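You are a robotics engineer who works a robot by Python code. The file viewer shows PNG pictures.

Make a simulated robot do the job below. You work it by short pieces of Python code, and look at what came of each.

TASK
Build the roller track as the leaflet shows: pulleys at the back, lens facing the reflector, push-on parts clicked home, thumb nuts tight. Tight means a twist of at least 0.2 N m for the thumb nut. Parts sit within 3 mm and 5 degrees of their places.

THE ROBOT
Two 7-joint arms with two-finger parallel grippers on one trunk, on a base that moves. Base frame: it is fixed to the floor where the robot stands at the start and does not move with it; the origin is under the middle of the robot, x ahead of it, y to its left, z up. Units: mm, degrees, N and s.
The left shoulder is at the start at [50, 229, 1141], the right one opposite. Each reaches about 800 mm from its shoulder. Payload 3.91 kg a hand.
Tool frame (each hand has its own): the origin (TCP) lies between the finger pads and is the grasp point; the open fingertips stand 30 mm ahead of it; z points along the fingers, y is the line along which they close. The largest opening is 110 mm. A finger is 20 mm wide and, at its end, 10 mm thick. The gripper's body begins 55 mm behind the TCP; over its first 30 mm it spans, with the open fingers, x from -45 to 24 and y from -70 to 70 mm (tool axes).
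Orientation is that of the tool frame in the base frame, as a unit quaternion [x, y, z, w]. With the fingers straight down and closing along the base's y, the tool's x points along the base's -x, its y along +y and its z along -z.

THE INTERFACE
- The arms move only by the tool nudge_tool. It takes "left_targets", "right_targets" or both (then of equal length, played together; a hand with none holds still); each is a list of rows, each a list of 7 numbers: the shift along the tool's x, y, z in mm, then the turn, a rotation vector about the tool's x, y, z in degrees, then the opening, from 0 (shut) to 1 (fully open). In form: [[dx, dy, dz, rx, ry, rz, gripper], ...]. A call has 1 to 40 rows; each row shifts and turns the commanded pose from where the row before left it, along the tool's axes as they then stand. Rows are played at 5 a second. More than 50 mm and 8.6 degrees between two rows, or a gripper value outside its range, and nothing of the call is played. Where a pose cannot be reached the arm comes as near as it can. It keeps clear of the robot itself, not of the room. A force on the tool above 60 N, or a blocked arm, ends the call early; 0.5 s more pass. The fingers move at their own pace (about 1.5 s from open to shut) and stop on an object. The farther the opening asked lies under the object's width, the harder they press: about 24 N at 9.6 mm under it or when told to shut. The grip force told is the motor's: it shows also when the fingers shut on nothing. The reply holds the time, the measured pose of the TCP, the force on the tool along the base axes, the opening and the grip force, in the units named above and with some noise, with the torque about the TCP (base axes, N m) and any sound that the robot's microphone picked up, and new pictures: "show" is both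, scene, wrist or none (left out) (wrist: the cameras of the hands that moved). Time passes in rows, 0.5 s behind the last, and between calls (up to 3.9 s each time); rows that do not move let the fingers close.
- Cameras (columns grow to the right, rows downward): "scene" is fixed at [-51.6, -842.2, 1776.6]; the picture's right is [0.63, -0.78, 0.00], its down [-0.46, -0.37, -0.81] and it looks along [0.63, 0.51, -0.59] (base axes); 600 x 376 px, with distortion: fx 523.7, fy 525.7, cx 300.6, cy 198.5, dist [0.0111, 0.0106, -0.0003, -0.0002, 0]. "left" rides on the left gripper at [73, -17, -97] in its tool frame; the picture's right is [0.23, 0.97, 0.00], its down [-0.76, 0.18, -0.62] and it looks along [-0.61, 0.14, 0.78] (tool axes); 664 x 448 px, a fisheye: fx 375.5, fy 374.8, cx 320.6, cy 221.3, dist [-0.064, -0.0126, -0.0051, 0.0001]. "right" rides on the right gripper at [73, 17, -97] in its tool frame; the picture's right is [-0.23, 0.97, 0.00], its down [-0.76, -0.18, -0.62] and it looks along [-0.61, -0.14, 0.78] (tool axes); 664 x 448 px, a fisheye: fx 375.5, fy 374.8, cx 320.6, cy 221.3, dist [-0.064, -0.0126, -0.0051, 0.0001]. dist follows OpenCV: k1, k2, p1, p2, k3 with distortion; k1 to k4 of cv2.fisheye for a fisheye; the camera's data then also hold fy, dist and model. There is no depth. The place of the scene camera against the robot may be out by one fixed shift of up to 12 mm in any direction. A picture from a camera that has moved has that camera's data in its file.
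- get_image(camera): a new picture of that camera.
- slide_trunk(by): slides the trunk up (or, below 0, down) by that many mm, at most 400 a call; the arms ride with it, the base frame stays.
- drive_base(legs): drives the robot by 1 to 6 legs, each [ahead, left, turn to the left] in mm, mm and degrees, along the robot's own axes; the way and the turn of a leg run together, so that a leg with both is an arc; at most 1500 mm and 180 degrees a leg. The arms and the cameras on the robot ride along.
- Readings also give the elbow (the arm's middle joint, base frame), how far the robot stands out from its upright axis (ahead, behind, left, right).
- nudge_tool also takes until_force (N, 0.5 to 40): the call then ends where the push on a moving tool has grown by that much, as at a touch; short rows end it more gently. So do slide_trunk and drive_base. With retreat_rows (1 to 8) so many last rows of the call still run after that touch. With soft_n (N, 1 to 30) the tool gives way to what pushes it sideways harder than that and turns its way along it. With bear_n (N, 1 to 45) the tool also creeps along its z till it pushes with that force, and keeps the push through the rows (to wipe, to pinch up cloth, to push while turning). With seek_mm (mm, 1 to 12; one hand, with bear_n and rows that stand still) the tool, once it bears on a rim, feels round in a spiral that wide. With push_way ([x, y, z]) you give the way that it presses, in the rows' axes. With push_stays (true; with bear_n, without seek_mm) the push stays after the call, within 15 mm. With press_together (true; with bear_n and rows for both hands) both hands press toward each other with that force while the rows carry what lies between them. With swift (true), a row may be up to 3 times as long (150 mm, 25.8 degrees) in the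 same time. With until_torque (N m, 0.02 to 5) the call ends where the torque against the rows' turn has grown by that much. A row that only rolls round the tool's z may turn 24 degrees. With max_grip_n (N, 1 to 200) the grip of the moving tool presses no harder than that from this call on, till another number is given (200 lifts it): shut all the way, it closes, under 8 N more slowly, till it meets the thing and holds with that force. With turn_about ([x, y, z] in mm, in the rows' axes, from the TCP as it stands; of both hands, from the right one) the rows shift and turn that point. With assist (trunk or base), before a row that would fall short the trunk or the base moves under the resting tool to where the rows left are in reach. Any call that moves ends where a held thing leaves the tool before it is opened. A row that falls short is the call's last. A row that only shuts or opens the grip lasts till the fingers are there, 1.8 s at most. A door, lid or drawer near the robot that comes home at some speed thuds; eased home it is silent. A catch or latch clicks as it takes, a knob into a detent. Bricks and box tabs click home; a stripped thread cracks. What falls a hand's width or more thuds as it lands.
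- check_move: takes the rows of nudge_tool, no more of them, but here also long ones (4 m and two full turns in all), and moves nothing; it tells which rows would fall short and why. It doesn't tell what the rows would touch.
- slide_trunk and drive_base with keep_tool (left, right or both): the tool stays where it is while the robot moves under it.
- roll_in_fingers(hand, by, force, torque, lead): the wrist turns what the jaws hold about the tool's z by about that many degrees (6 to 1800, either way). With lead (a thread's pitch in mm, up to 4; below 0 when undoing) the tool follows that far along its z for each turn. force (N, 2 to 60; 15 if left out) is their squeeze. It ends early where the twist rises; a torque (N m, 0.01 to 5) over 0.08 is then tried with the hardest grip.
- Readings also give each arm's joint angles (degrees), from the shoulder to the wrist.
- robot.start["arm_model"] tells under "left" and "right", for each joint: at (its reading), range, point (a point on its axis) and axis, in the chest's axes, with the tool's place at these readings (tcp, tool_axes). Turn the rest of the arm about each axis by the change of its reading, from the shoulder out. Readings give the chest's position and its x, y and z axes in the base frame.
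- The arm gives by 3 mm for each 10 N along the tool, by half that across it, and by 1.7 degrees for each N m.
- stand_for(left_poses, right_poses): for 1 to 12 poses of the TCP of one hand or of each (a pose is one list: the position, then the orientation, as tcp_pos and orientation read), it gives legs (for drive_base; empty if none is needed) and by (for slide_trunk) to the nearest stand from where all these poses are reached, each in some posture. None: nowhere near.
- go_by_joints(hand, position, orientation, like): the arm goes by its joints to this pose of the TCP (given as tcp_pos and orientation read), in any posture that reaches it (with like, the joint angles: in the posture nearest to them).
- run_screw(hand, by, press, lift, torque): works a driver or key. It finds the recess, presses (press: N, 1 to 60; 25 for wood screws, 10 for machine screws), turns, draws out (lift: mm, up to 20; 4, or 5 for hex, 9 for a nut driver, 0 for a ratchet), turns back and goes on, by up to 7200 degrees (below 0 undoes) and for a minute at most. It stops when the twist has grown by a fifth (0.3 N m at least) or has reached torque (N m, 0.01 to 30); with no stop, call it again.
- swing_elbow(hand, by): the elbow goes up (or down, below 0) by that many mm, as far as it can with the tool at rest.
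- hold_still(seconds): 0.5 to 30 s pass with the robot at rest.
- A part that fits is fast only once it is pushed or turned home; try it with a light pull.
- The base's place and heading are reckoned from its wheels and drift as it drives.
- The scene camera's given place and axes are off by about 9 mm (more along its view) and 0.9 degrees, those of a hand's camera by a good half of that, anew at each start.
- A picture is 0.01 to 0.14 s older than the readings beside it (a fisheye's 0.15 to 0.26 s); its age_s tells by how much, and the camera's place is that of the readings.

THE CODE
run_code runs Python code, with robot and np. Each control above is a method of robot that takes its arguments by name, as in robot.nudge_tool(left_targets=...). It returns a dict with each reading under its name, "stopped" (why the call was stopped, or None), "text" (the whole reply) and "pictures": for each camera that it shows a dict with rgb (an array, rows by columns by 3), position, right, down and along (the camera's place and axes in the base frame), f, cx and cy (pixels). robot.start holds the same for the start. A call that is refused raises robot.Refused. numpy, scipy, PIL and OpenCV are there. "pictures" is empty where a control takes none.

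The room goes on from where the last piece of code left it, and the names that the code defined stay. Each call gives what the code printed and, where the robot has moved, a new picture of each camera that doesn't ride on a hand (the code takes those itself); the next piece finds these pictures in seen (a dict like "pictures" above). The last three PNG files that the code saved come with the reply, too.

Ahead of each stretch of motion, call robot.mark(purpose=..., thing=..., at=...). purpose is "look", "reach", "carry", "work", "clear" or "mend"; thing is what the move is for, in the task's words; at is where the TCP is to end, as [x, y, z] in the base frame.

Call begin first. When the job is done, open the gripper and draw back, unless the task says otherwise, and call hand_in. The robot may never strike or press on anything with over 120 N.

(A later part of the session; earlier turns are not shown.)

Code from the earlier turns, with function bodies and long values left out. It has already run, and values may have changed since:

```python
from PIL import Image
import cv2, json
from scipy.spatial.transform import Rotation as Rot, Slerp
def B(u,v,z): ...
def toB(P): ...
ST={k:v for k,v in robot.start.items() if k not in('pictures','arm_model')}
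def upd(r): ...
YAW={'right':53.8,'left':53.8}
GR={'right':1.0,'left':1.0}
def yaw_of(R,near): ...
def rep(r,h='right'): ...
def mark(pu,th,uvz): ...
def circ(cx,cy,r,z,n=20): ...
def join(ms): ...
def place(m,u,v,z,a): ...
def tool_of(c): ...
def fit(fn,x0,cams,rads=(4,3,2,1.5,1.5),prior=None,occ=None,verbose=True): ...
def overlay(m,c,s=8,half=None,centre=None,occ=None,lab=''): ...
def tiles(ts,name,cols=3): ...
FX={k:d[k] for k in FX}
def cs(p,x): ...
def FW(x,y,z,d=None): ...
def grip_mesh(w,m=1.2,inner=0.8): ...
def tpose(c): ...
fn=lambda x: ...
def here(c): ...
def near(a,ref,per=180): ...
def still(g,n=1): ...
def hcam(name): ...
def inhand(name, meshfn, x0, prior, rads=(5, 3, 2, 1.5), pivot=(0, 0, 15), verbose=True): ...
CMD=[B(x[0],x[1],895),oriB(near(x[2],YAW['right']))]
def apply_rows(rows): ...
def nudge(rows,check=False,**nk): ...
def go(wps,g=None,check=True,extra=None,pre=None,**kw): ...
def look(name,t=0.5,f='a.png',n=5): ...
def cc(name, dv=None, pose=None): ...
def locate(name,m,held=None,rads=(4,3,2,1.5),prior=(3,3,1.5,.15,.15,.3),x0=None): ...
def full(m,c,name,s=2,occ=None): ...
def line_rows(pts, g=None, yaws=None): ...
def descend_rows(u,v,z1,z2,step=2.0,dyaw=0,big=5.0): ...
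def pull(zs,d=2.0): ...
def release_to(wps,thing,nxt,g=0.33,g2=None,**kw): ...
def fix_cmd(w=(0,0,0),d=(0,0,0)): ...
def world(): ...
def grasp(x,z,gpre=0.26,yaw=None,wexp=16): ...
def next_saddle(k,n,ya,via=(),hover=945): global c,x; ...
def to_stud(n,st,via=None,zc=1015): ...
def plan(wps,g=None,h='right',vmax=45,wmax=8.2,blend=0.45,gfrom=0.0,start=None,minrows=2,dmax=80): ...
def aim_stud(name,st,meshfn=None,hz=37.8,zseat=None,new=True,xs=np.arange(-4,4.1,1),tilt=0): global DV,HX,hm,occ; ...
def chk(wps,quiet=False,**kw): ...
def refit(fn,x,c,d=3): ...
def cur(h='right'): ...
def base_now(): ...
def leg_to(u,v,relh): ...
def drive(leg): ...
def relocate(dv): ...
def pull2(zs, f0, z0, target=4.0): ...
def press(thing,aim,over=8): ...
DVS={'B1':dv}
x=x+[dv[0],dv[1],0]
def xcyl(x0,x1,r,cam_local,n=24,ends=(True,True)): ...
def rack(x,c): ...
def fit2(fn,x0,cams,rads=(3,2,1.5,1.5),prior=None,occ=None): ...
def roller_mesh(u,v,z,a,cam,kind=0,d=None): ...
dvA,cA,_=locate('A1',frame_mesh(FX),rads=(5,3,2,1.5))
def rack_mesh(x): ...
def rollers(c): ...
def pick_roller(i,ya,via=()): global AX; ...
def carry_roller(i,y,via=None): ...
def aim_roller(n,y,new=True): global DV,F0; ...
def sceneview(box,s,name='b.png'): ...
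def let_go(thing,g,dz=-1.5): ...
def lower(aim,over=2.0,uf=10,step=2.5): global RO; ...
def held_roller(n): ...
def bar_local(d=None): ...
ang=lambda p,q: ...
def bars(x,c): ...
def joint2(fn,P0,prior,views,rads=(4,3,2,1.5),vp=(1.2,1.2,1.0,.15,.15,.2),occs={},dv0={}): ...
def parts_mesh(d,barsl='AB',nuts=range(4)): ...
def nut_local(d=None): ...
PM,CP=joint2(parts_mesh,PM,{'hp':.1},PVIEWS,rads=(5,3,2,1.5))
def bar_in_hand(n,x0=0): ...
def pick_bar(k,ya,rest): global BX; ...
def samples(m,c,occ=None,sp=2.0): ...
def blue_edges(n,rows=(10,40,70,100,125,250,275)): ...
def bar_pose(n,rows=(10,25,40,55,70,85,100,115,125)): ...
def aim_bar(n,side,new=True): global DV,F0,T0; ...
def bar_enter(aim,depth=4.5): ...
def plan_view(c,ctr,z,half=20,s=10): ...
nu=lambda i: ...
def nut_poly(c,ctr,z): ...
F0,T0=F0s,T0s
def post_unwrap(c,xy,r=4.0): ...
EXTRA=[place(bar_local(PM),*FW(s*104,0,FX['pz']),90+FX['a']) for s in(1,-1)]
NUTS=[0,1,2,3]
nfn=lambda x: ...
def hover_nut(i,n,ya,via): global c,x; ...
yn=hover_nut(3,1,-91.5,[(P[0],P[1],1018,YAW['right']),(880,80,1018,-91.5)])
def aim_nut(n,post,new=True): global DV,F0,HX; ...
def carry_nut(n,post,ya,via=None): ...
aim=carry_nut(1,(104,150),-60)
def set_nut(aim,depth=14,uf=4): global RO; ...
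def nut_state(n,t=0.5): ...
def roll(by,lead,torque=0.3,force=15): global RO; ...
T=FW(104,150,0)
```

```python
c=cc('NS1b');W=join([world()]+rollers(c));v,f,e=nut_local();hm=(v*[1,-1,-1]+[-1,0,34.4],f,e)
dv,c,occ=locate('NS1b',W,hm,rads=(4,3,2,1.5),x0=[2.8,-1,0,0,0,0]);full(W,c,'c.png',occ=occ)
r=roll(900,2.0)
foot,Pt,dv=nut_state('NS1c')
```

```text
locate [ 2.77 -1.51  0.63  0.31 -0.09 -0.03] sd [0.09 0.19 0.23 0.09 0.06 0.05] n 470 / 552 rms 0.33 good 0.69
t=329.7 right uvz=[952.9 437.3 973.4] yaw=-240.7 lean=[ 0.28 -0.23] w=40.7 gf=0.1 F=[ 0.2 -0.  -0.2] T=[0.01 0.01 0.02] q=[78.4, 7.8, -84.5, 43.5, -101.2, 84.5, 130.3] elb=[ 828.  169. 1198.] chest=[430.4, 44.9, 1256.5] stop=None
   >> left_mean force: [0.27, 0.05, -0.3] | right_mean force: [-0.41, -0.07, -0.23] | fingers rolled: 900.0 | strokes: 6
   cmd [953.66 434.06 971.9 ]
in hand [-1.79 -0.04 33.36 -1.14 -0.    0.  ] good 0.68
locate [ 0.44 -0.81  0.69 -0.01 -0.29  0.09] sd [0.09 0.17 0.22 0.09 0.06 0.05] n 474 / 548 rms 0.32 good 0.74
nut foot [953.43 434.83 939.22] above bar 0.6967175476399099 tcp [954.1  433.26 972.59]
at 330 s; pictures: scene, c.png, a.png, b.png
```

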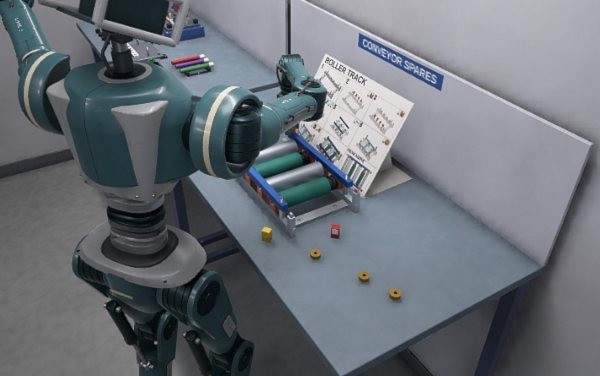

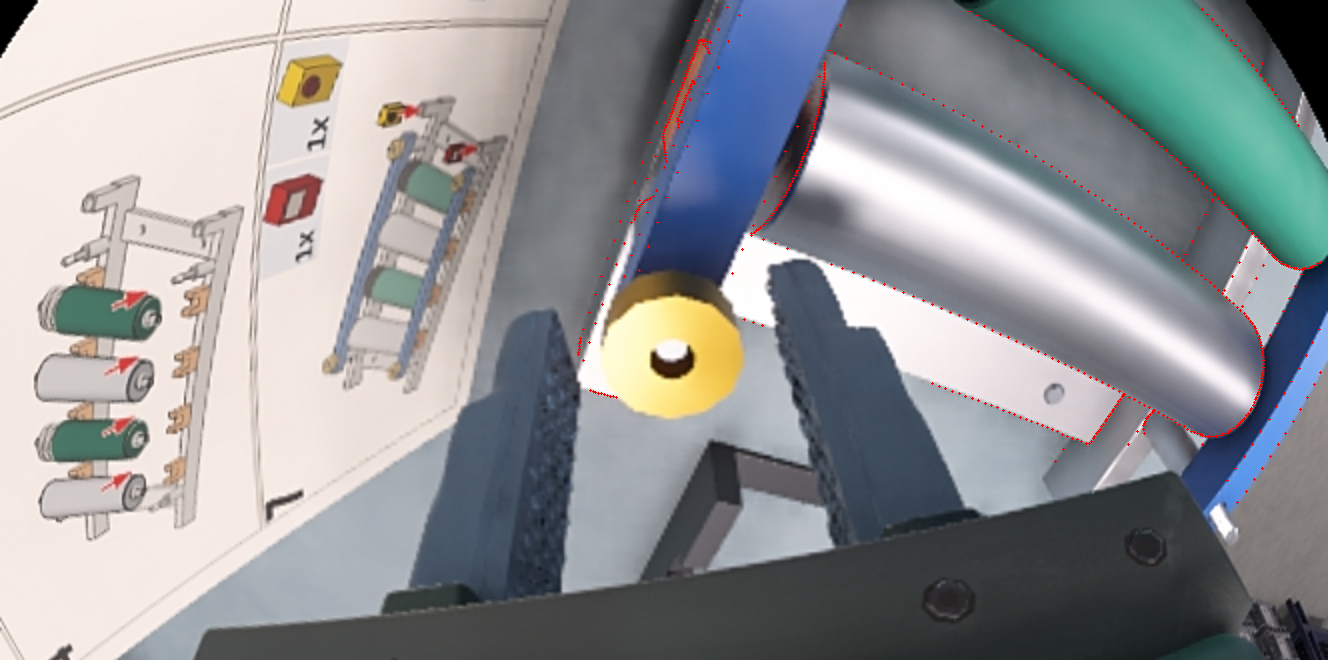

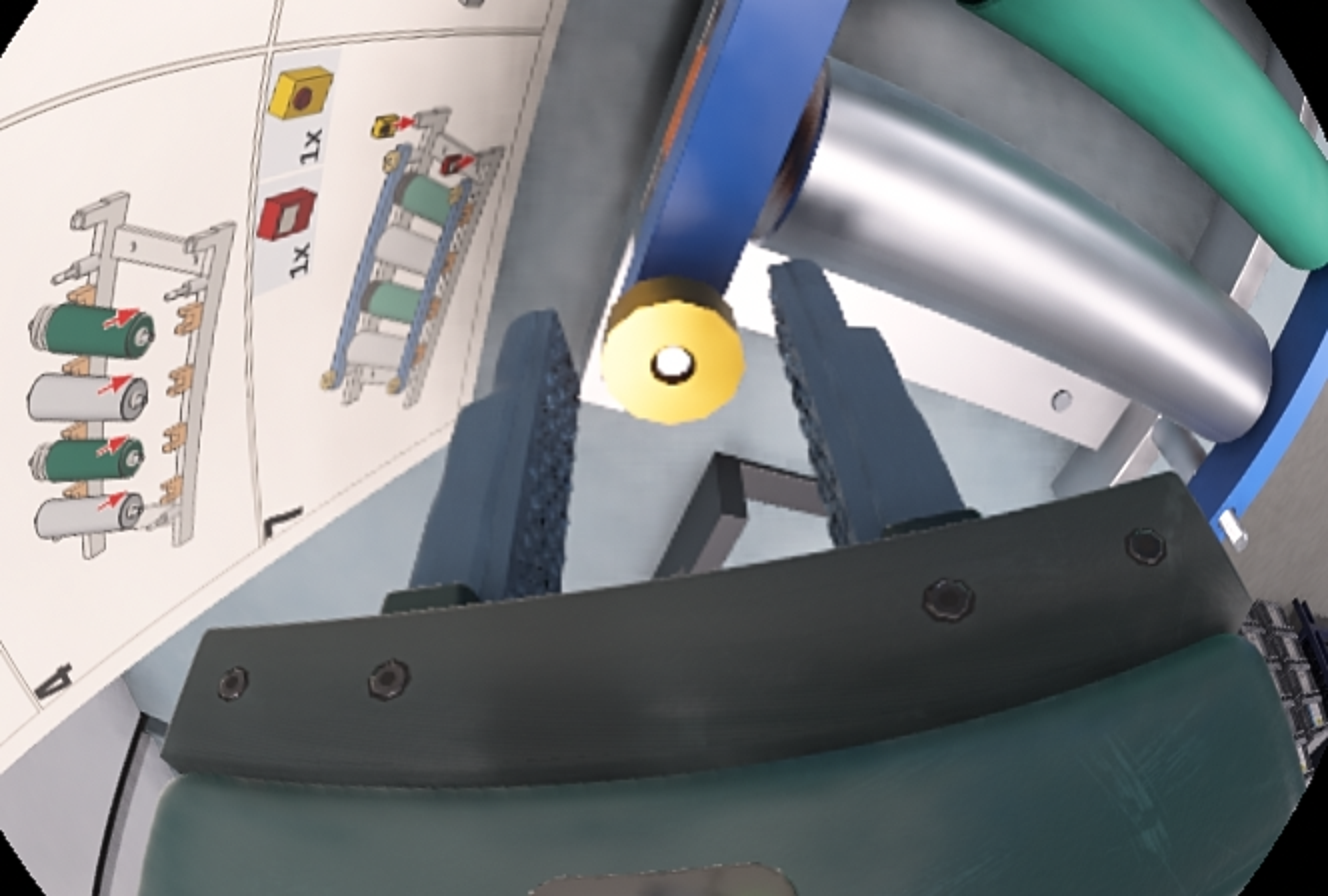

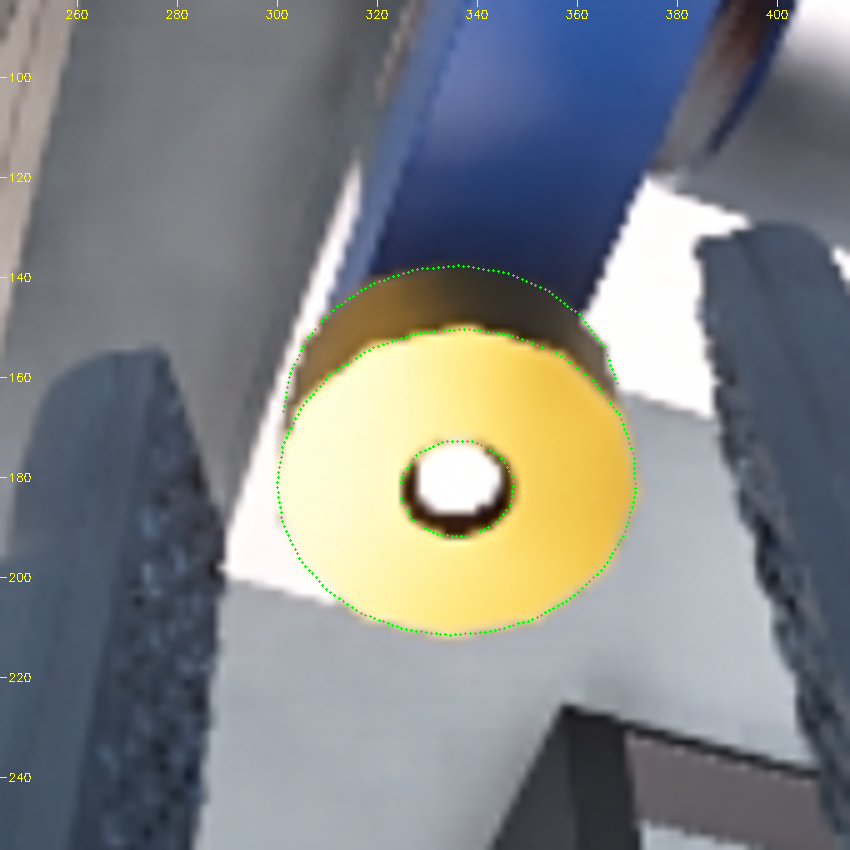

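```python
r=roll(540,1.25)
foot,Pt,dv=nut_state('NS1d')
```

```text
t=367.2 right uvz=[952.1 437.8 971.9] yaw=-168.5 lean=[ 0.36 -0.02] w=40.4 gf=0.0 F=[-0.2 -0.8 -0.1] T=[-0.    0.01  0.04] q=[80.0, 7.9, -88.9, 43.5, -97.1, 82.5, 58.4] elb=[ 831.  168. 1202.] chest=[430.4, 44.9, 1256.5] stop=the twist at the wrist rose to the torque asked for
   >> left_mean force: [-0.13, -0.13, -0.03] | right_mean force: [-0.22, -0.09, 0.15] | fingers rolled: 403.0 | strokes: 7 | stopped: the twist at the wrist rose to the torque asked for
   cmd [952.9  434.44 970.4 ]
in hand [-1.59  0.02 32.6  -0.45 -0.   -0.  ] good 0.79
locate [ 1.82  1.08  1.79 -0.01 -0.51  0.06] sd [0.14 0.12 0.23 0.07 0.08 0.03] n 748 / 790 rms 0.51 good 0.59
nut foot [953.45 435.19 939.57] above bar 1.047691560238409 tcp [954.72 435.53 972.19]
at 368 s; pictures: scene, a.png, b.png
```

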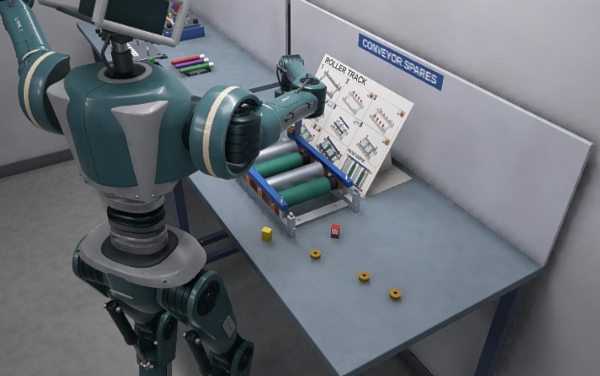

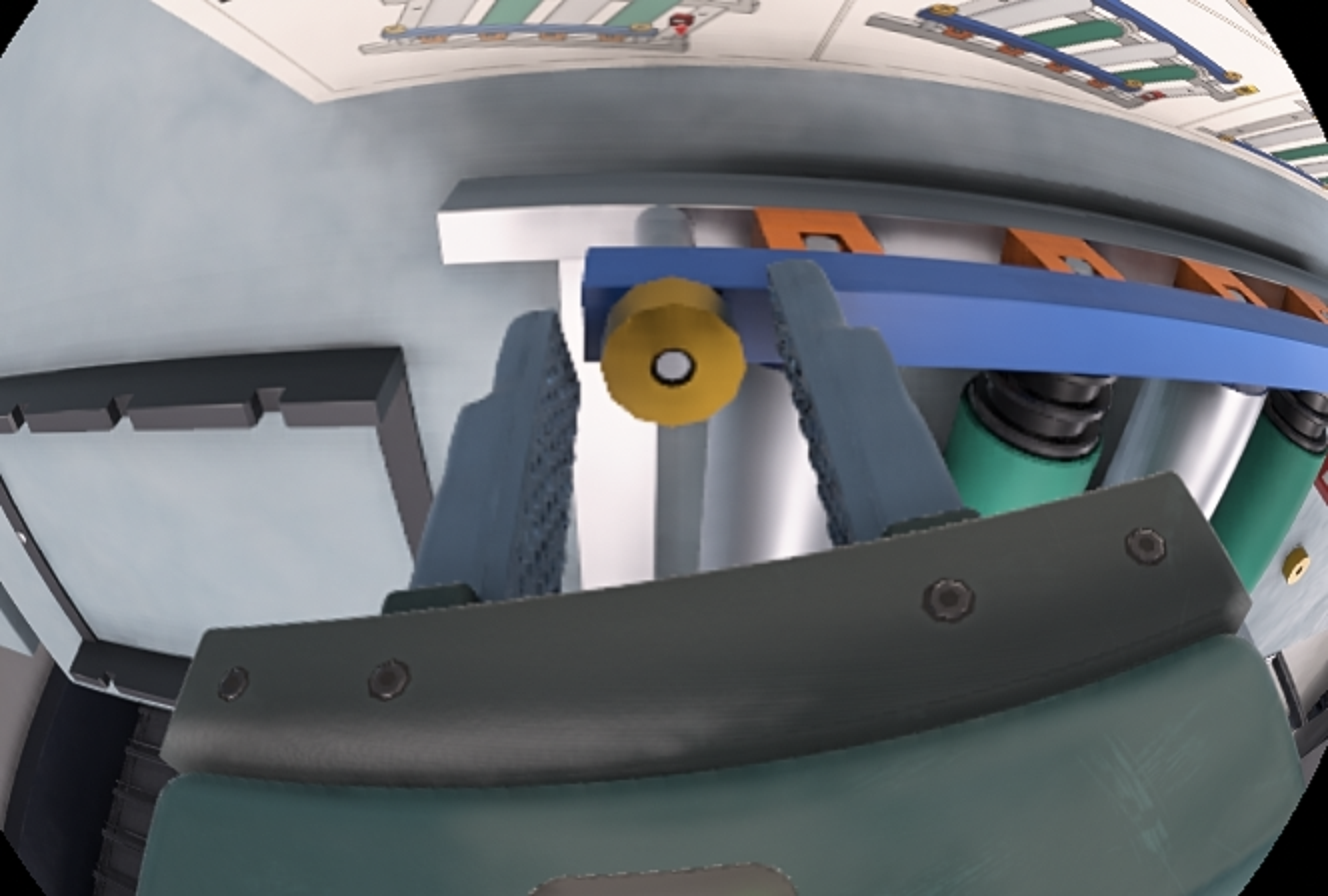

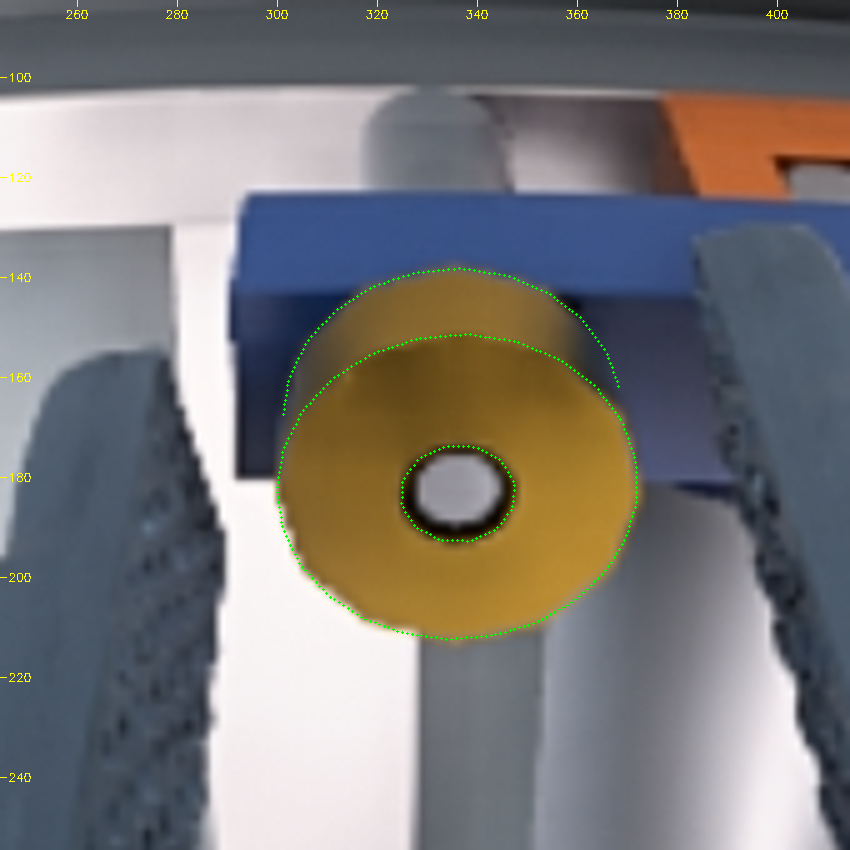

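```python
def placed_nut(post): EXTRA.append(place(nut_local(),*FW(*post,FX['pz']+PM['h']),0))
placed_nut((104,150));NUTS.remove(3);fix_cmd((0,-.15,0),(1,.5,1.2));P=toB(CMD[0])
yn=hover_nut(2,2,-113.6,[(P[0],P[1],1025,YAW['right']),(900,80,1020,-138)]);print(yn);Image.open('b.png').save('c.png')
grasp(x,891,gpre=0.36,yaw=yn,wexp=26);P=toB(CMD[0])
aim=carry_nut(2,(-104,150),-25,via=[(P[0],P[1],990,yn),(870,80,1025,-70)])
```

```text
t=371.9 right uvz=[ 824.3 -217.5  931.6] yaw=-113.3 lean=[0.33 0.15] w=46.3 gf=0.0 F=[0.3 0.5 0.1] T=[0.03 0.02 0.03] q=[77.3, 123.9, -112.3, 111.8, -96.0, 56.6, -44.6] elb=[ 580. -290. 1286.] chest=[430.7, 44.2, 1259.8] stop=None
    cmd [ 821.44 -219.74  930.  ]
part [ 820.64 -222.43] good 0.93
n 12 amp 0.17 corner at -8.8 r 13.15
-113.7598205298424
t=374.4 right uvz=[ 823.9 -218.6  891.8] yaw=-113.3 lean=[0.33 0.15] w=25.6 gf=23.8 F=[-0.1 -0.4  0.7] T=[0.02 0.02 0.02] q=[77.5, 119.1, -119.7, 107.7, -97.5, 49.2, -43.1] elb=[ 608. -289. 1278.] chest=[430.7, 44.3, 1259.8] stop=None
   >> left_mean force: [0.05, 0.14, 0.06] | right_mean force: [0.08, 0.18, -0.14]
    cmd [ 820.64 -222.43  891.  ]
t=378.8 right uvz=[ 742.9  446.3 1018.1] yaw=-24.4 lean=[ 0.33 -0.25] w=25.6 gf=24.2 F=[ 0.1  0.  -1.6] T=[-0.01 -0.    0.01] q=[82.3, 9.4, -89.1, 87.3, -97.8, 89.7, -43.7] elb=[ 837.  162. 1215.] chest=[430.6, 44.4, 1256.6] stop=None
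    cmd [ 745.46  442.32 1020.  ]
in hand [ 0.04  0.02 35.05  0.1   0.    0.  ] good 0.72
locate [-1.01  1.58 -1.01 -0.03 -0.    0.22] sd [0.17 0.14 0.25 0.06 0.08 0.03] n 836 / 957 rms 0.38 good 0.69
fit [745.66 442.45] sd [0.26 0.29] n 10 / 14 rms 0.32 good 0.64
tip off [0.2  0.14]
aim [746.64 440.83 988.93   0.  ] shift [ 1.18 -1.49]
at 379 s; pictures: scene, c.png, a.png, b.png
```

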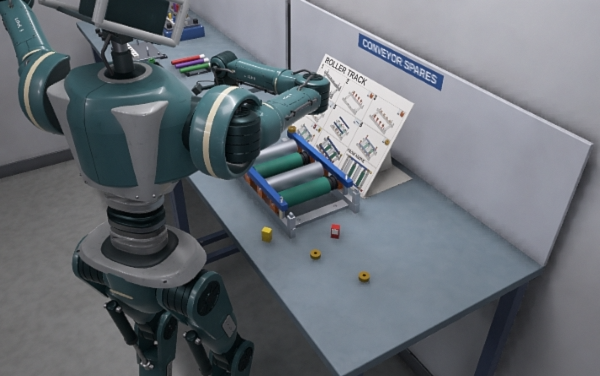

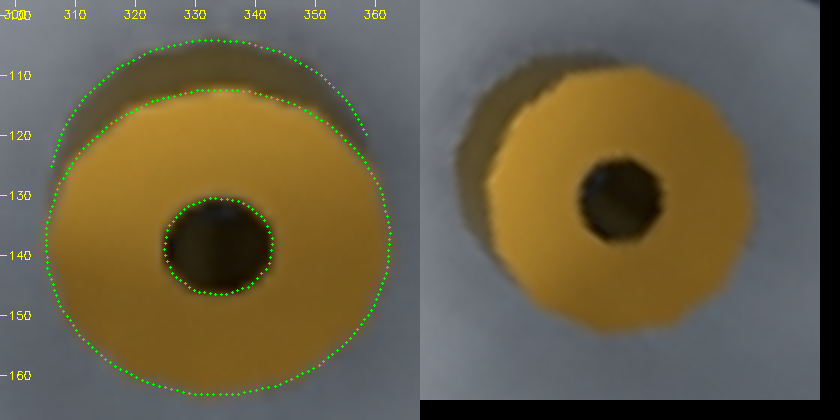

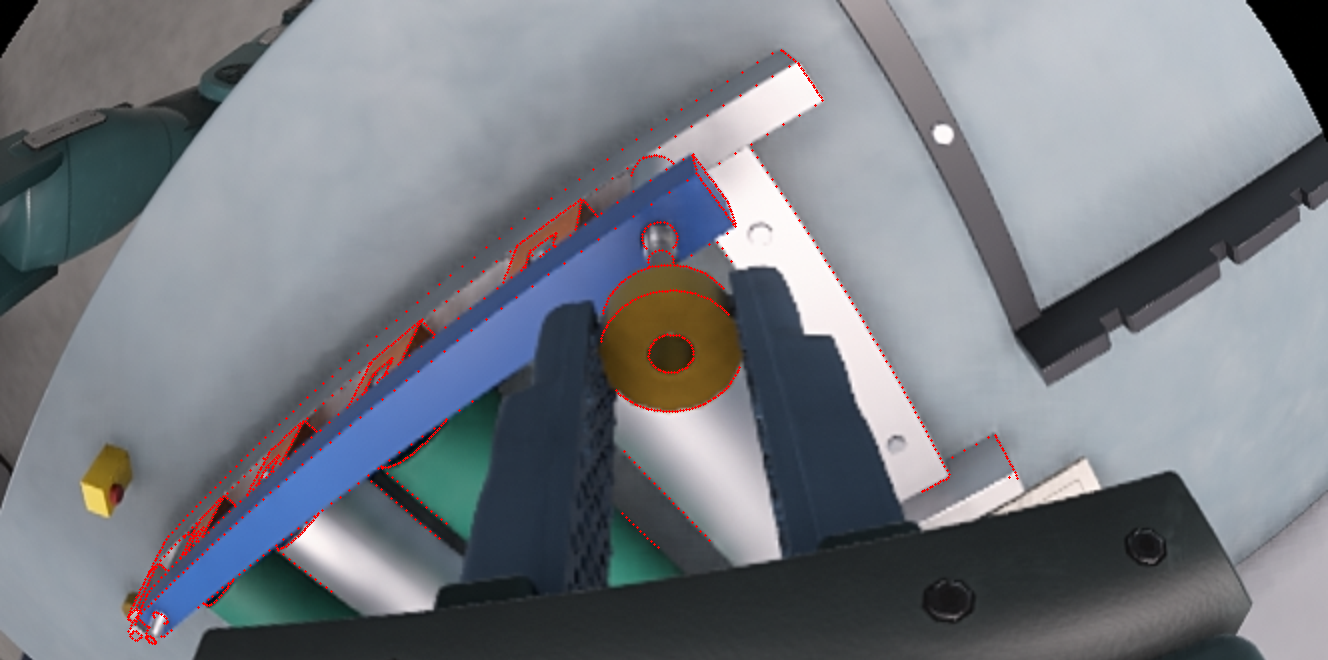

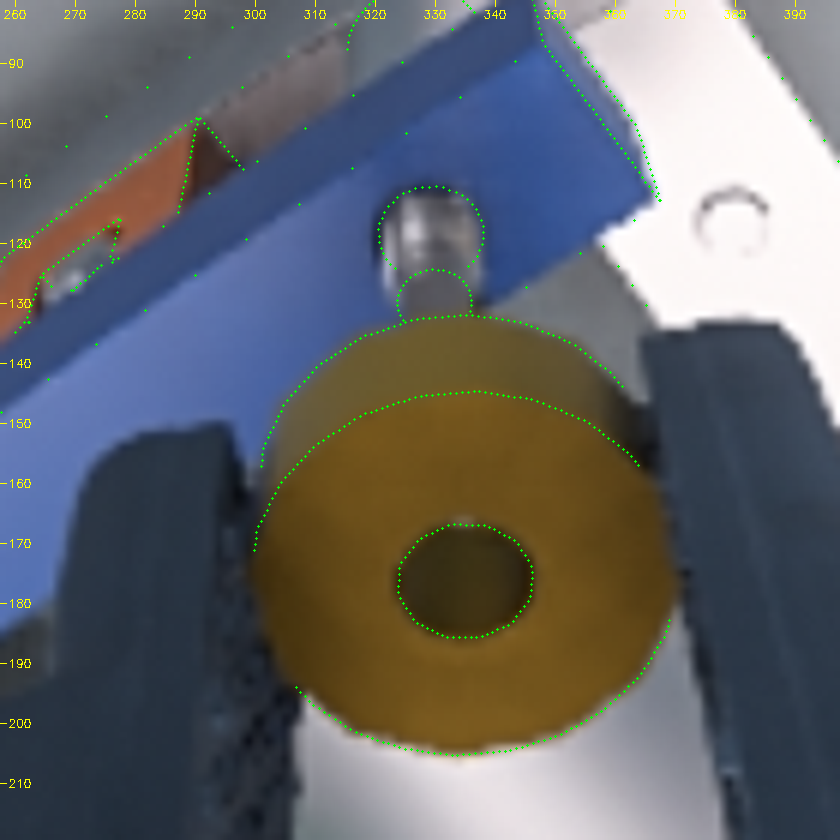

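```python
def screw(n,post,aim):
    dn=set_nut(aim)
    if not(7<dn<12.5): print('not on the post');return False
    T=FW(*post,0);mark('work',f'screw thumb nut {n} down tight',(T[0],T[1],972))
    r=roll(1800,1.25);foot,Pt,dv=nut_state(f'NS{n}');DVS[f'NS{n}']=dv
    return bool(r['stopped']) and 'torque asked' in r['stopped']
ok=screw(2,(-104,150),aim);print(ok)
```

```text
t=383.1 right uvz=[745.3 444.5 979. ] yaw=-24.7 lean=[ 0.33 -0.25] w=25.6 gf=24.0 F=[-0.2 -0.8  0.5] T=[-0.03  0.02  0.  ] q=[78.8, 9.5, -91.8, 86.1, -101.0, 86.0, -44.4] elb=[ 832.  157. 1195.] chest=[430.4, 44.6, 1256.6] stop=stopped in row 16 (right hand): the force on the tool changed by as much as was asked; the commanded pose now lies on the row's line, as far along as the tool got
   >> stopped in row 16 (right hand): the force on the tool changed by as much as was asked; the commanded pose now lies on the row's line, as far along as the tool got
    cmd [745.3  444.48 979.  ]
now [747.92 440.61 980.5 ] on the post by 8.431745252067003
t=447.5 right uvz=[745.2 445.1 974. ] yaw=-110.9 lean=[0.33 0.15] w=40.9 gf=0.1 F=[ 0.2 -0.6 -0.8] T=[ 0.02 -0.   -0.02] q=[77.6, 9.6, -91.2, 86.4, -102.5, 85.9, 42.2] elb=[ 832.  157. 1190.] chest=[430.4, 44.6, 1256.6] stop=it turns too hard, or the strokes slip, at about 0.29 N m
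   >> left_mean force: [0.22, -0.2, 0.08] | right_mean force: [-0.06, 0.22, 0.24] | fingers rolled: 1486.0 | strokes: 11 | stopped: it turns too hard, or the strokes slip, at about 0.29 N m
   cmd [746.54 441.43 975.5 ]
in hand [-0.65  0.05 34.79 -0.22  0.   -0.  ] good 0.85
locate [-0.23  1.69 -1.36  0.1  -0.1  -0.01] sd [0.18 0.13 0.27 0.06 0.1  0.04] n 677 / 764 rms 0.44 good 0.64
nut foot [746.18 442.55 939.35] above bar 0.8248530875041844 tcp [746.31 443.11 974.14]
False
at 448 s; pictures: scene, a.png, b.png
```

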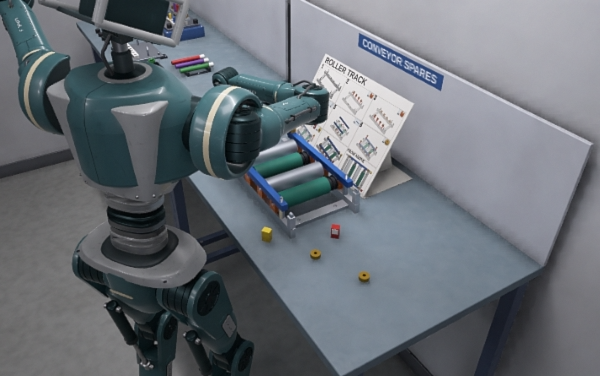

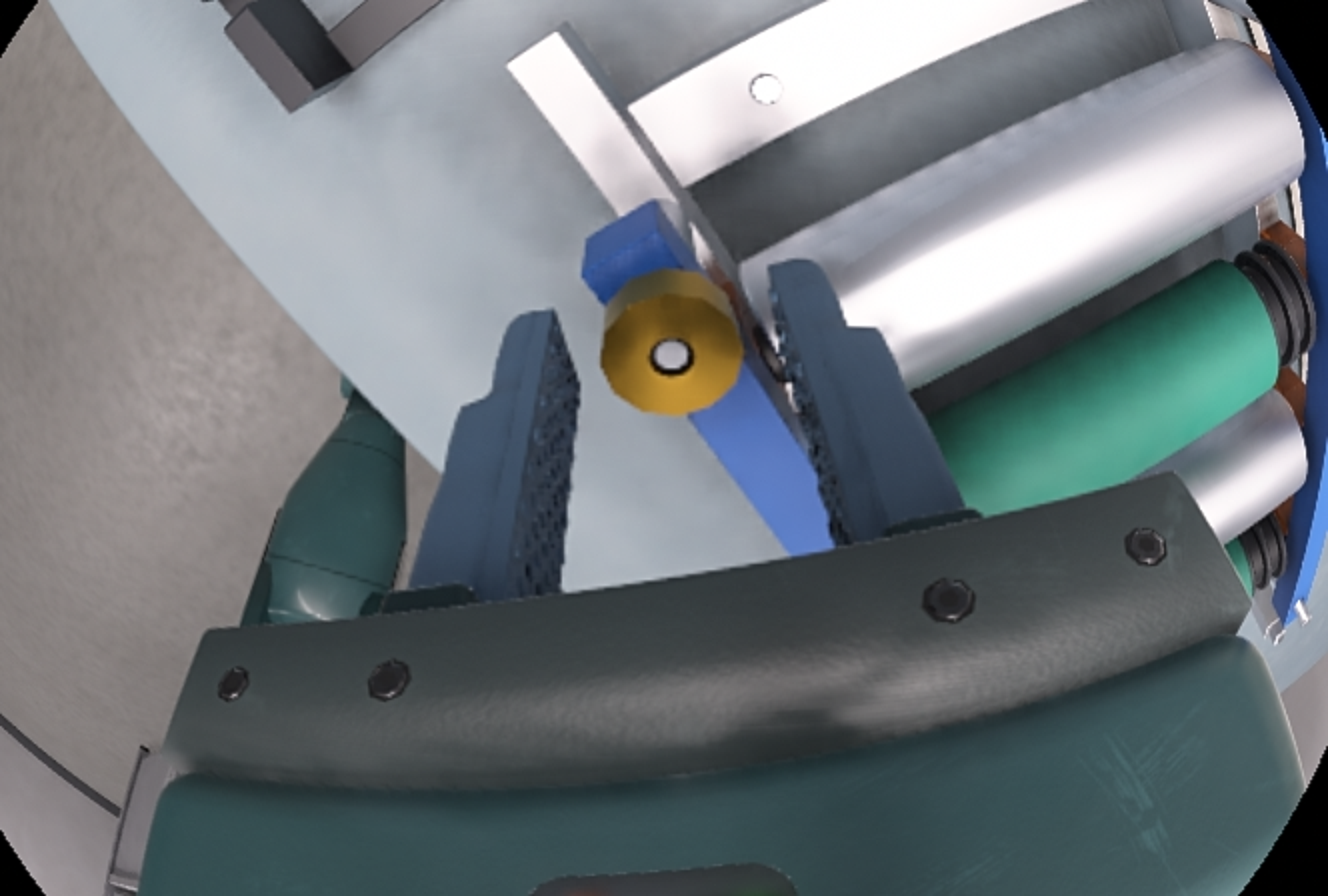

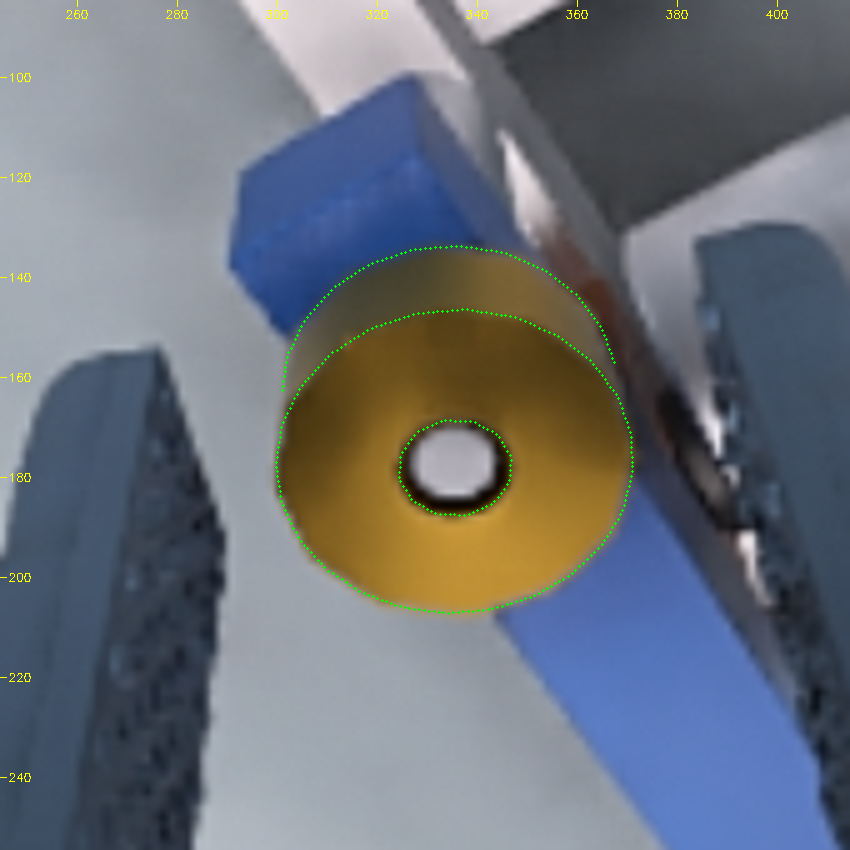

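```python
placed_nut((-104,150));NUTS.remove(2);fix_cmd((0,0,.1),(-.2,1.5,-1));P=toB(CMD[0])
yn=hover_nut(1,3,-104.5,[(P[0],P[1],1022,YAW['right']),(850,70,1015,-107)]);print(yn);Image.open('b.png').save('c.png')
grasp(x,891,gpre=0.36,yaw=yn,wexp=26);P=toB(CMD[0])
aim=carry_nut(3,(104,-150),-72,via=[(P[0],P[1],1000,yn)])
```

```text
t=452.0 right uvz=[ 796.8 -135.9  927.6] yaw=-104.6 lean=[0.56 0.26] w=45.9 gf=0.0 F=[ 0.1 -0.7  0.3] T=[-0.02  0.02  0.01] q=[71.3, 120.5, -110.7, 126.8, -106.2, 54.5, -32.0] elb=[ 602. -287. 1295.] chest=[430.4, 44.5, 1256.8] stop=None
    cmd [ 796.43 -136.64  930.  ]
part [ 798.15 -137.6 ] good 0.81
n 12 amp 0.17 corner at 1.3 r 13.36
-103.69249048048883
t=454.5 right uvz=[ 797.8 -135.9  891. ] yaw=-103.4 lean=[0.48 0.18] w=25.4 gf=24.0 F=[-0.5  0.3  3.6] T=[ 0.05  0.07 -0.01] q=[70.4, 114.5, -117.1, 122.1, -110.1, 47.7, -29.5] elb=[ 635. -285. 1283.] chest=[430.1, 44.8, 1256.8] stop=None
   >> left_mean force: [0.16, -0.08, 0.03] | right_mean force: [-2.06, 0.41, 3.69]
    cmd [ 798.15 -137.6   891.  ]
t=457.5 right uvz=[ 940.6  137.4 1020.9] yaw=-71.7 lean=[0.41 0.05] w=25.4 gf=24.0 F=[ 0.2 -0.  -0.8] T=[0.01 0.04 0.03] q=[78.7, 67.8, -84.4, 106.3, -95.8, 86.3, -36.0] elb=[ 830. -142. 1230.] chest=[430.4, 44.7, 1256.1] stop=None
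    cmd [ 943.1   135.39 1020.  ]
in hand [ 0.69  0.03 32.79  0.24  0.   -0.  ] good 0.75
locate [-3.13 -0.41 -0.25 -0.01 -0.25  0.12] sd [0.16 0.26 0.31 0.08 0.08 0.05] n 643 / 706 rms 0.47 good 0.69
fit [943.23 135.65] sd [0.14 0.11] n 15 / 20 rms 0.40 good 0.60
tip off [0.13 0.26]
aim [946.13 135.15 985.91   0.  ] shift [ 3.03 -0.24]
at 458 s; pictures: scene, c.png, a.png, b.png
```

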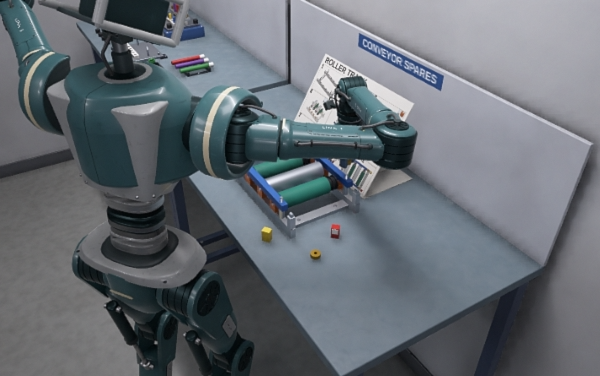

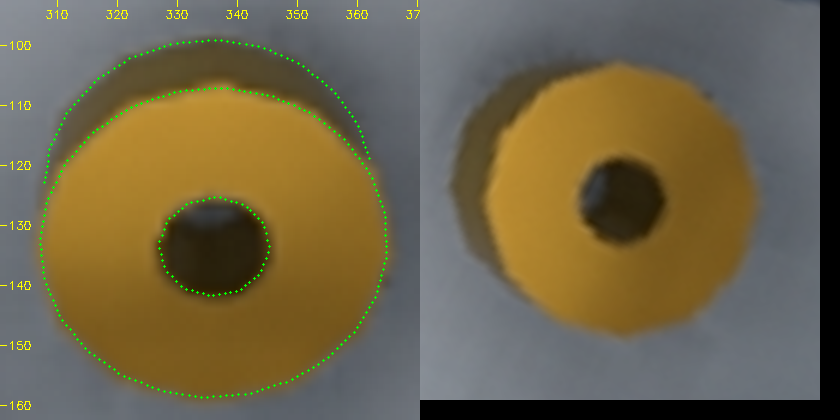

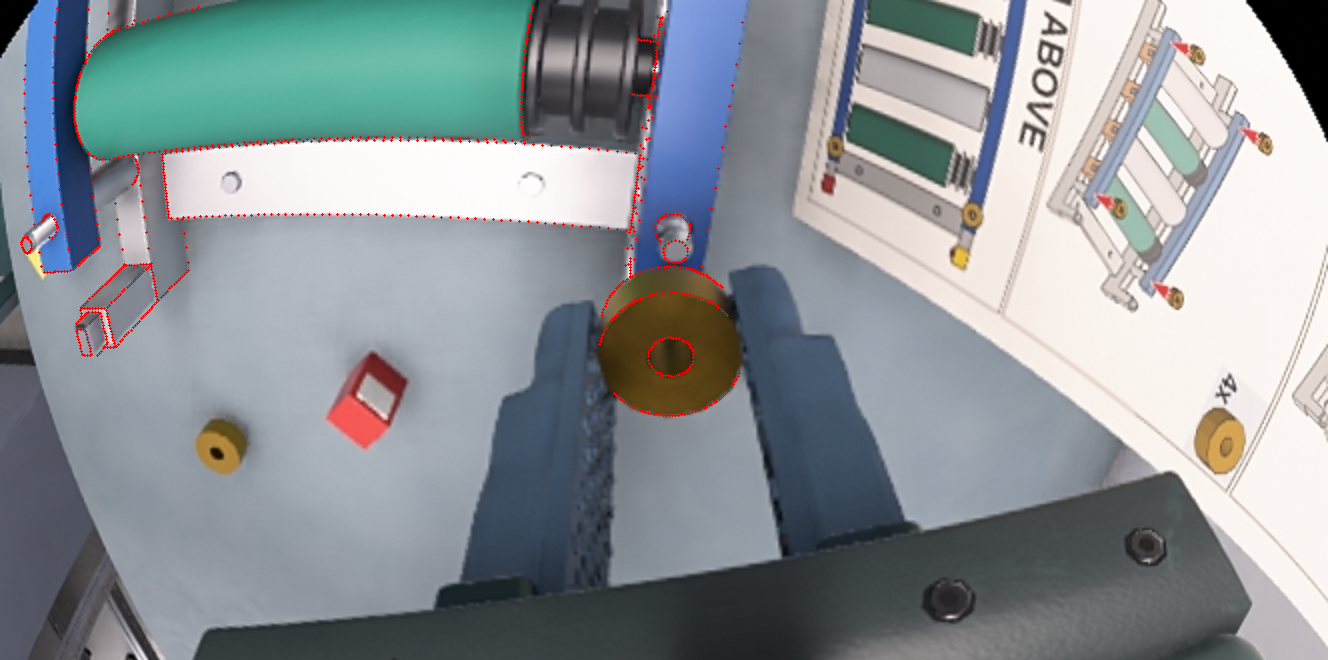

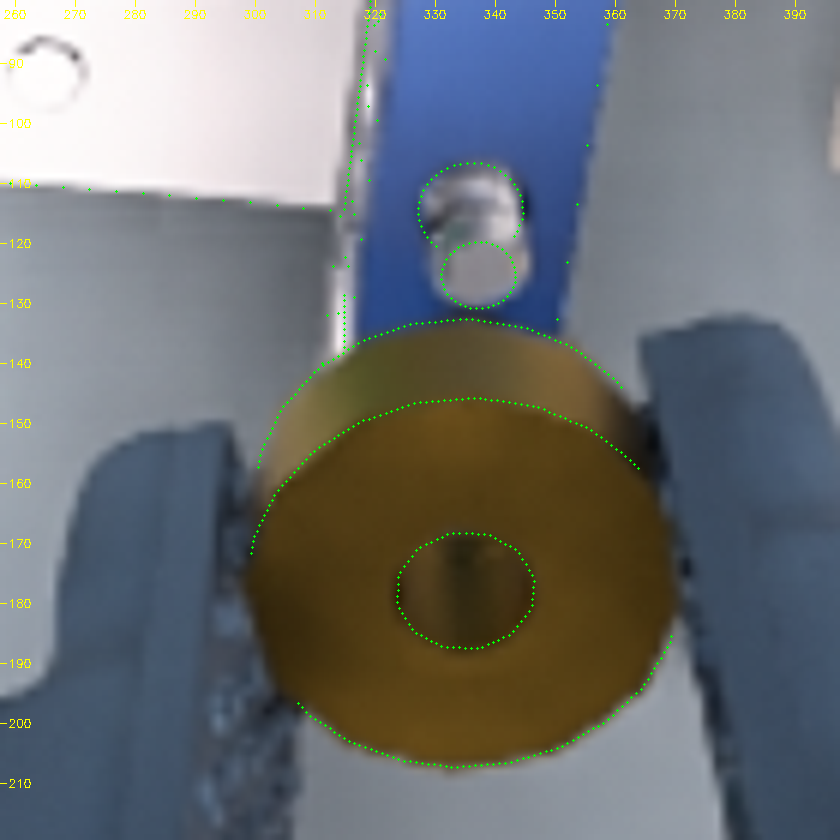

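```python
DVS['NP3']=DV.copy()
ok=screw(3,(104,-150),aim);print(ok)
```

```text
t=462.0 right uvz=[945.2 137.3 976. ] yaw=-71.8 lean=[0.31 0.1 ] w=25.4 gf=24.5 F=[-0.6  0.5  0.1] T=[0.01 0.03 0.01] q=[73.9, 66.5, -86.2, 103.6, -99.1, 80.7, -36.8] elb=[ 830. -137. 1219.] chest=[430.4, 44.7, 1256.1] stop=stopped in row 17 (right hand): the force on the tool changed by as much as was asked; the commanded pose now lies on the row's line, as far along as the tool got
   >> stopped in row 17 (right hand): the force on the tool changed by as much as was asked; the commanded pose now lies on the row's line, as far along as the tool got
    cmd [945.19 137.27 976.  ]
now [947.62 135.42 975.  ] on the post by 10.914098788009142
t=525.2 right uvz=[944.3 138.6 972.5] yaw=-113.3 lean=[0.6  0.87] w=40.7 gf=0.0 F=[-0.8 -0.1  0. ] T=[0.02 0.01 0.  ] q=[46.0, 61.8, -51.2, 103.8, -109.2, 92.1, 1.6] elb=[ 814. -138. 1152.] chest=[430.5, 43.6, 1254.8] stop=None
   >> left_mean force: [0.13, -0.01, 0.19] | right_mean force: [0.38, -0.02, 0.07] | fingers rolled: 1541.0 | strokes: 11
   cmd [945.27 136.45 971.5 ]
in hand [-1.62  0.19 32.68 -0.87  0.   -0.  ] good 0.74
locate [-2.11  0.59  0.32  0.52 -0.65  0.21] sd [0.08 0.15 0.16 0.08 0.05 0.04] n 737 / 785 rms 0.42 good 0.68
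nut foot [943.06 135.78 939.12] above bar 0.5905358587619141 tcp [943.16 137.04 971.82]
False
at 526 s; pictures: scene, a.png, b.png
```

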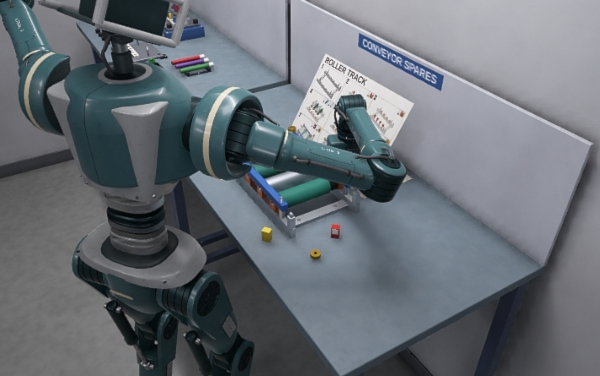

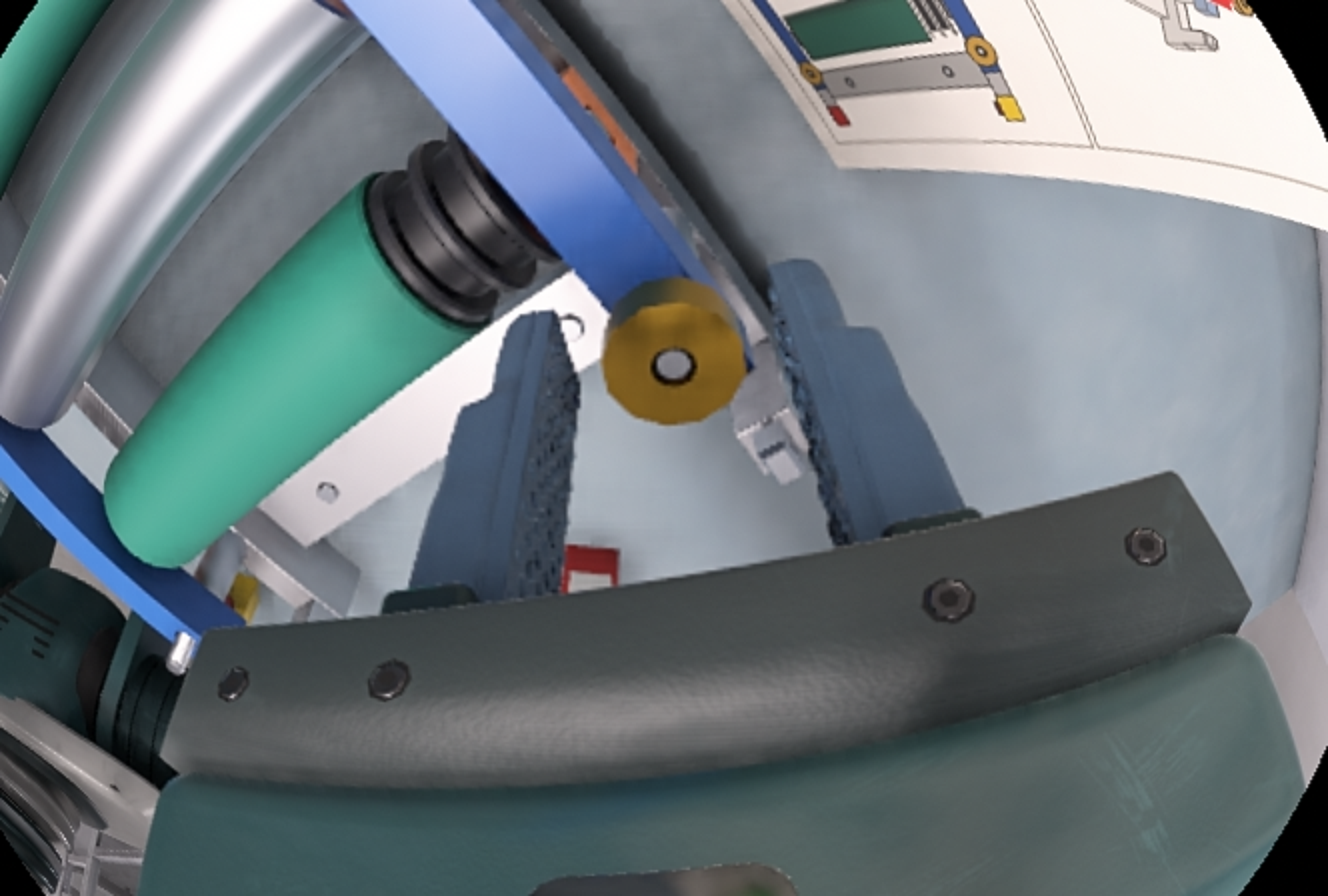

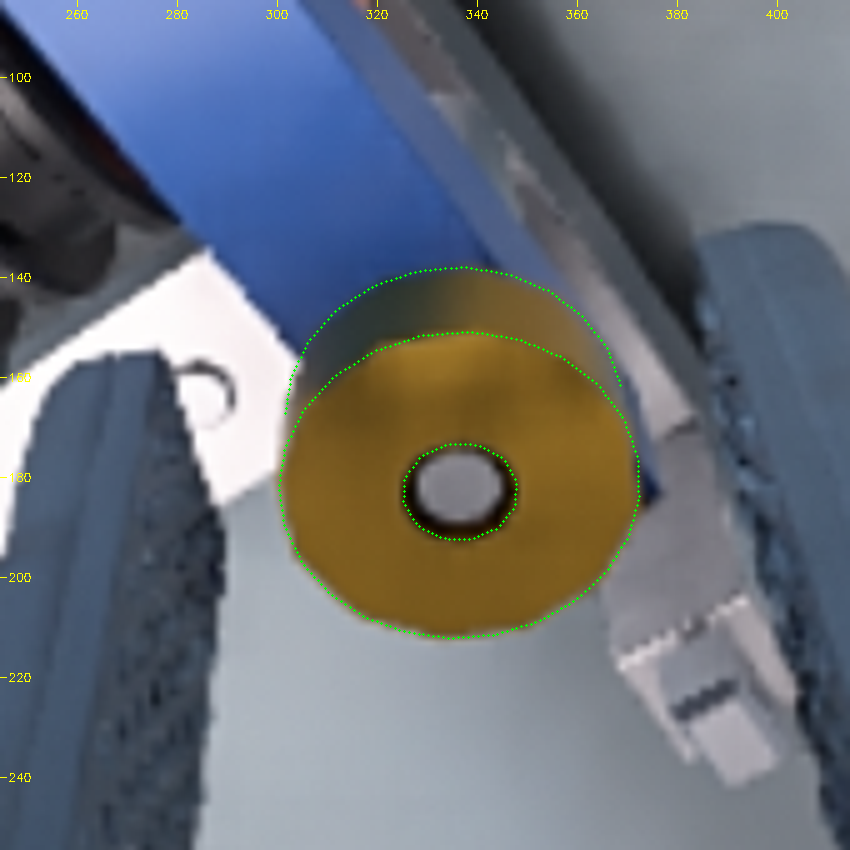

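```python
dv=DVS['NS3'];fix_cmd(dv[3:],dv[:3])
def tighten(n,post,name,target=0.27):
    T=FW(*post,0);P=toB(CMD[0]);c=cc(name,DVS[name]);k=nut_poly(c,T[:2]+[0,.2],FX['pz']+PM['h']+15.5);ya=near(k+15,YAW['right'],30);print('flat at',ya,'hand',YAW['right'])
    mark('work',f'tighten thumb nut {n}',(T[0],T[1],972))
    go([(T[0],T[1],972,ya)],extra=still(0,3),max_grip_n=200)
    R_=CMD[1];P0=CMD[0].copy();y0=yaw_of(cur()[1],YAW['right'])
    r=nudge([[0,0,0,0,0,2,0]]*35,until_torque=target)
    y1=yaw_of(cur()[1],YAW['right']);CMD[:]=[P0,Rot.from_euler('z',y1-y0,degrees=True)*R_];print('turned',y0-y1);return r
r=tighten(3,(104,-150),'NS3')
```

```text
n 12 amp 0.26 corner at -8.8 r 13.35
flat at -113.82284768259704 hand -113.2928029879613
t=527.6 right uvz=[944.3 139.1 972.4] yaw=-113.7 lean=[-0.12  0.82] w=25.4 gf=24.3 F=[-2.7  0.5  0.8] T=[-0.06 -0.19 -0.04] q=[46.1, 61.7, -51.1, 103.2, -108.5, 92.4, 1.6] elb=[ 819. -135. 1153.] chest=[430.3, 43.9, 1254.8] stop=None
   >> left_mean force: [-0.27, -0.1, 0.24] | right_mean force: [-2.05, 1.65, 0.2]
    cmd [943.1  135.39 972.  ]
t=529.1 right uvz=[944.  138.8 972.4] yaw=-118.3 lean=[-0.11  0.66] w=25.4 gf=24.6 F=[-0.7  0.9  0.2] T=[-0.03 -0.05 -0.06] q=[45.9, 61.6, -50.8, 103.4, -108.7, 92.8, 6.4] elb=[ 814. -138. 1152.] chest=[430.5, 43.7, 1254.8] stop=stopped in row 4 (right hand): the torque grew by the amount asked; the commanded pose is now the measured one
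   >> stopped in row 4 (right hand): the torque grew by the amount asked; the commanded pose is now the measured one
    cmd [943.96 138.75 972.4 ]
turned 4.576443315364386
at 529 s; pictures: scene
```

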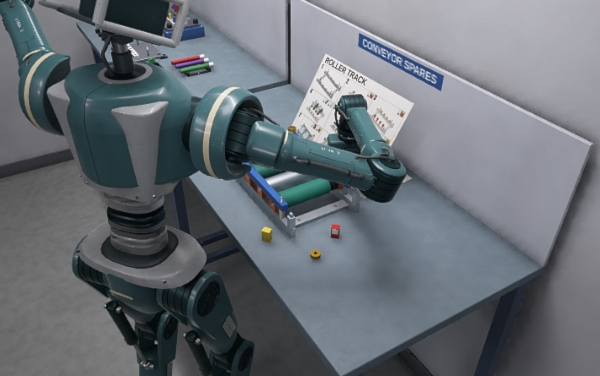

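```python
def confirm(target=0.25,nmax=4):
    for i in range(nmax):
        r=nudge([[0,0,0,0,0,1.2 if i==0 else 1.0,0]]+still(0,1));tz=r['right_torque'][2]
        if tz>=target: break
    return tz
print(confirm())
```

```text
t=529.6 right uvz=[943.9 138.8 972.4] yaw=-118.8 lean=[-0.1   0.66] w=25.4 gf=23.5 F=[-0.4 -0.1  0.1] T=[0.02 0.02 0.23] q=[45.9, 61.6, -50.8, 103.4, -108.8, 92.8, 6.9] elb=[ 814. -138. 1152.] chest=[430.5, 43.6, 1254.8] stop=None
    cmd [943.1  135.39 972.  ]
t=530.1 right uvz=[943.9 138.8 972.4] yaw=-119.9 lean=[0.05 0.48] w=25.4 gf=24.1 F=[-0.3 -0.2 -0.5] T=[0.01 0.01 0.28] q=[45.8, 61.6, -50.7, 103.5, -108.9, 92.8, 8.0] elb=[ 813. -137. 1152.] chest=[430.5, 43.7, 1254.8] stop=None
    cmd [943.1  135.39 972.  ]
0.28
at 530 s; pictures: scene
```

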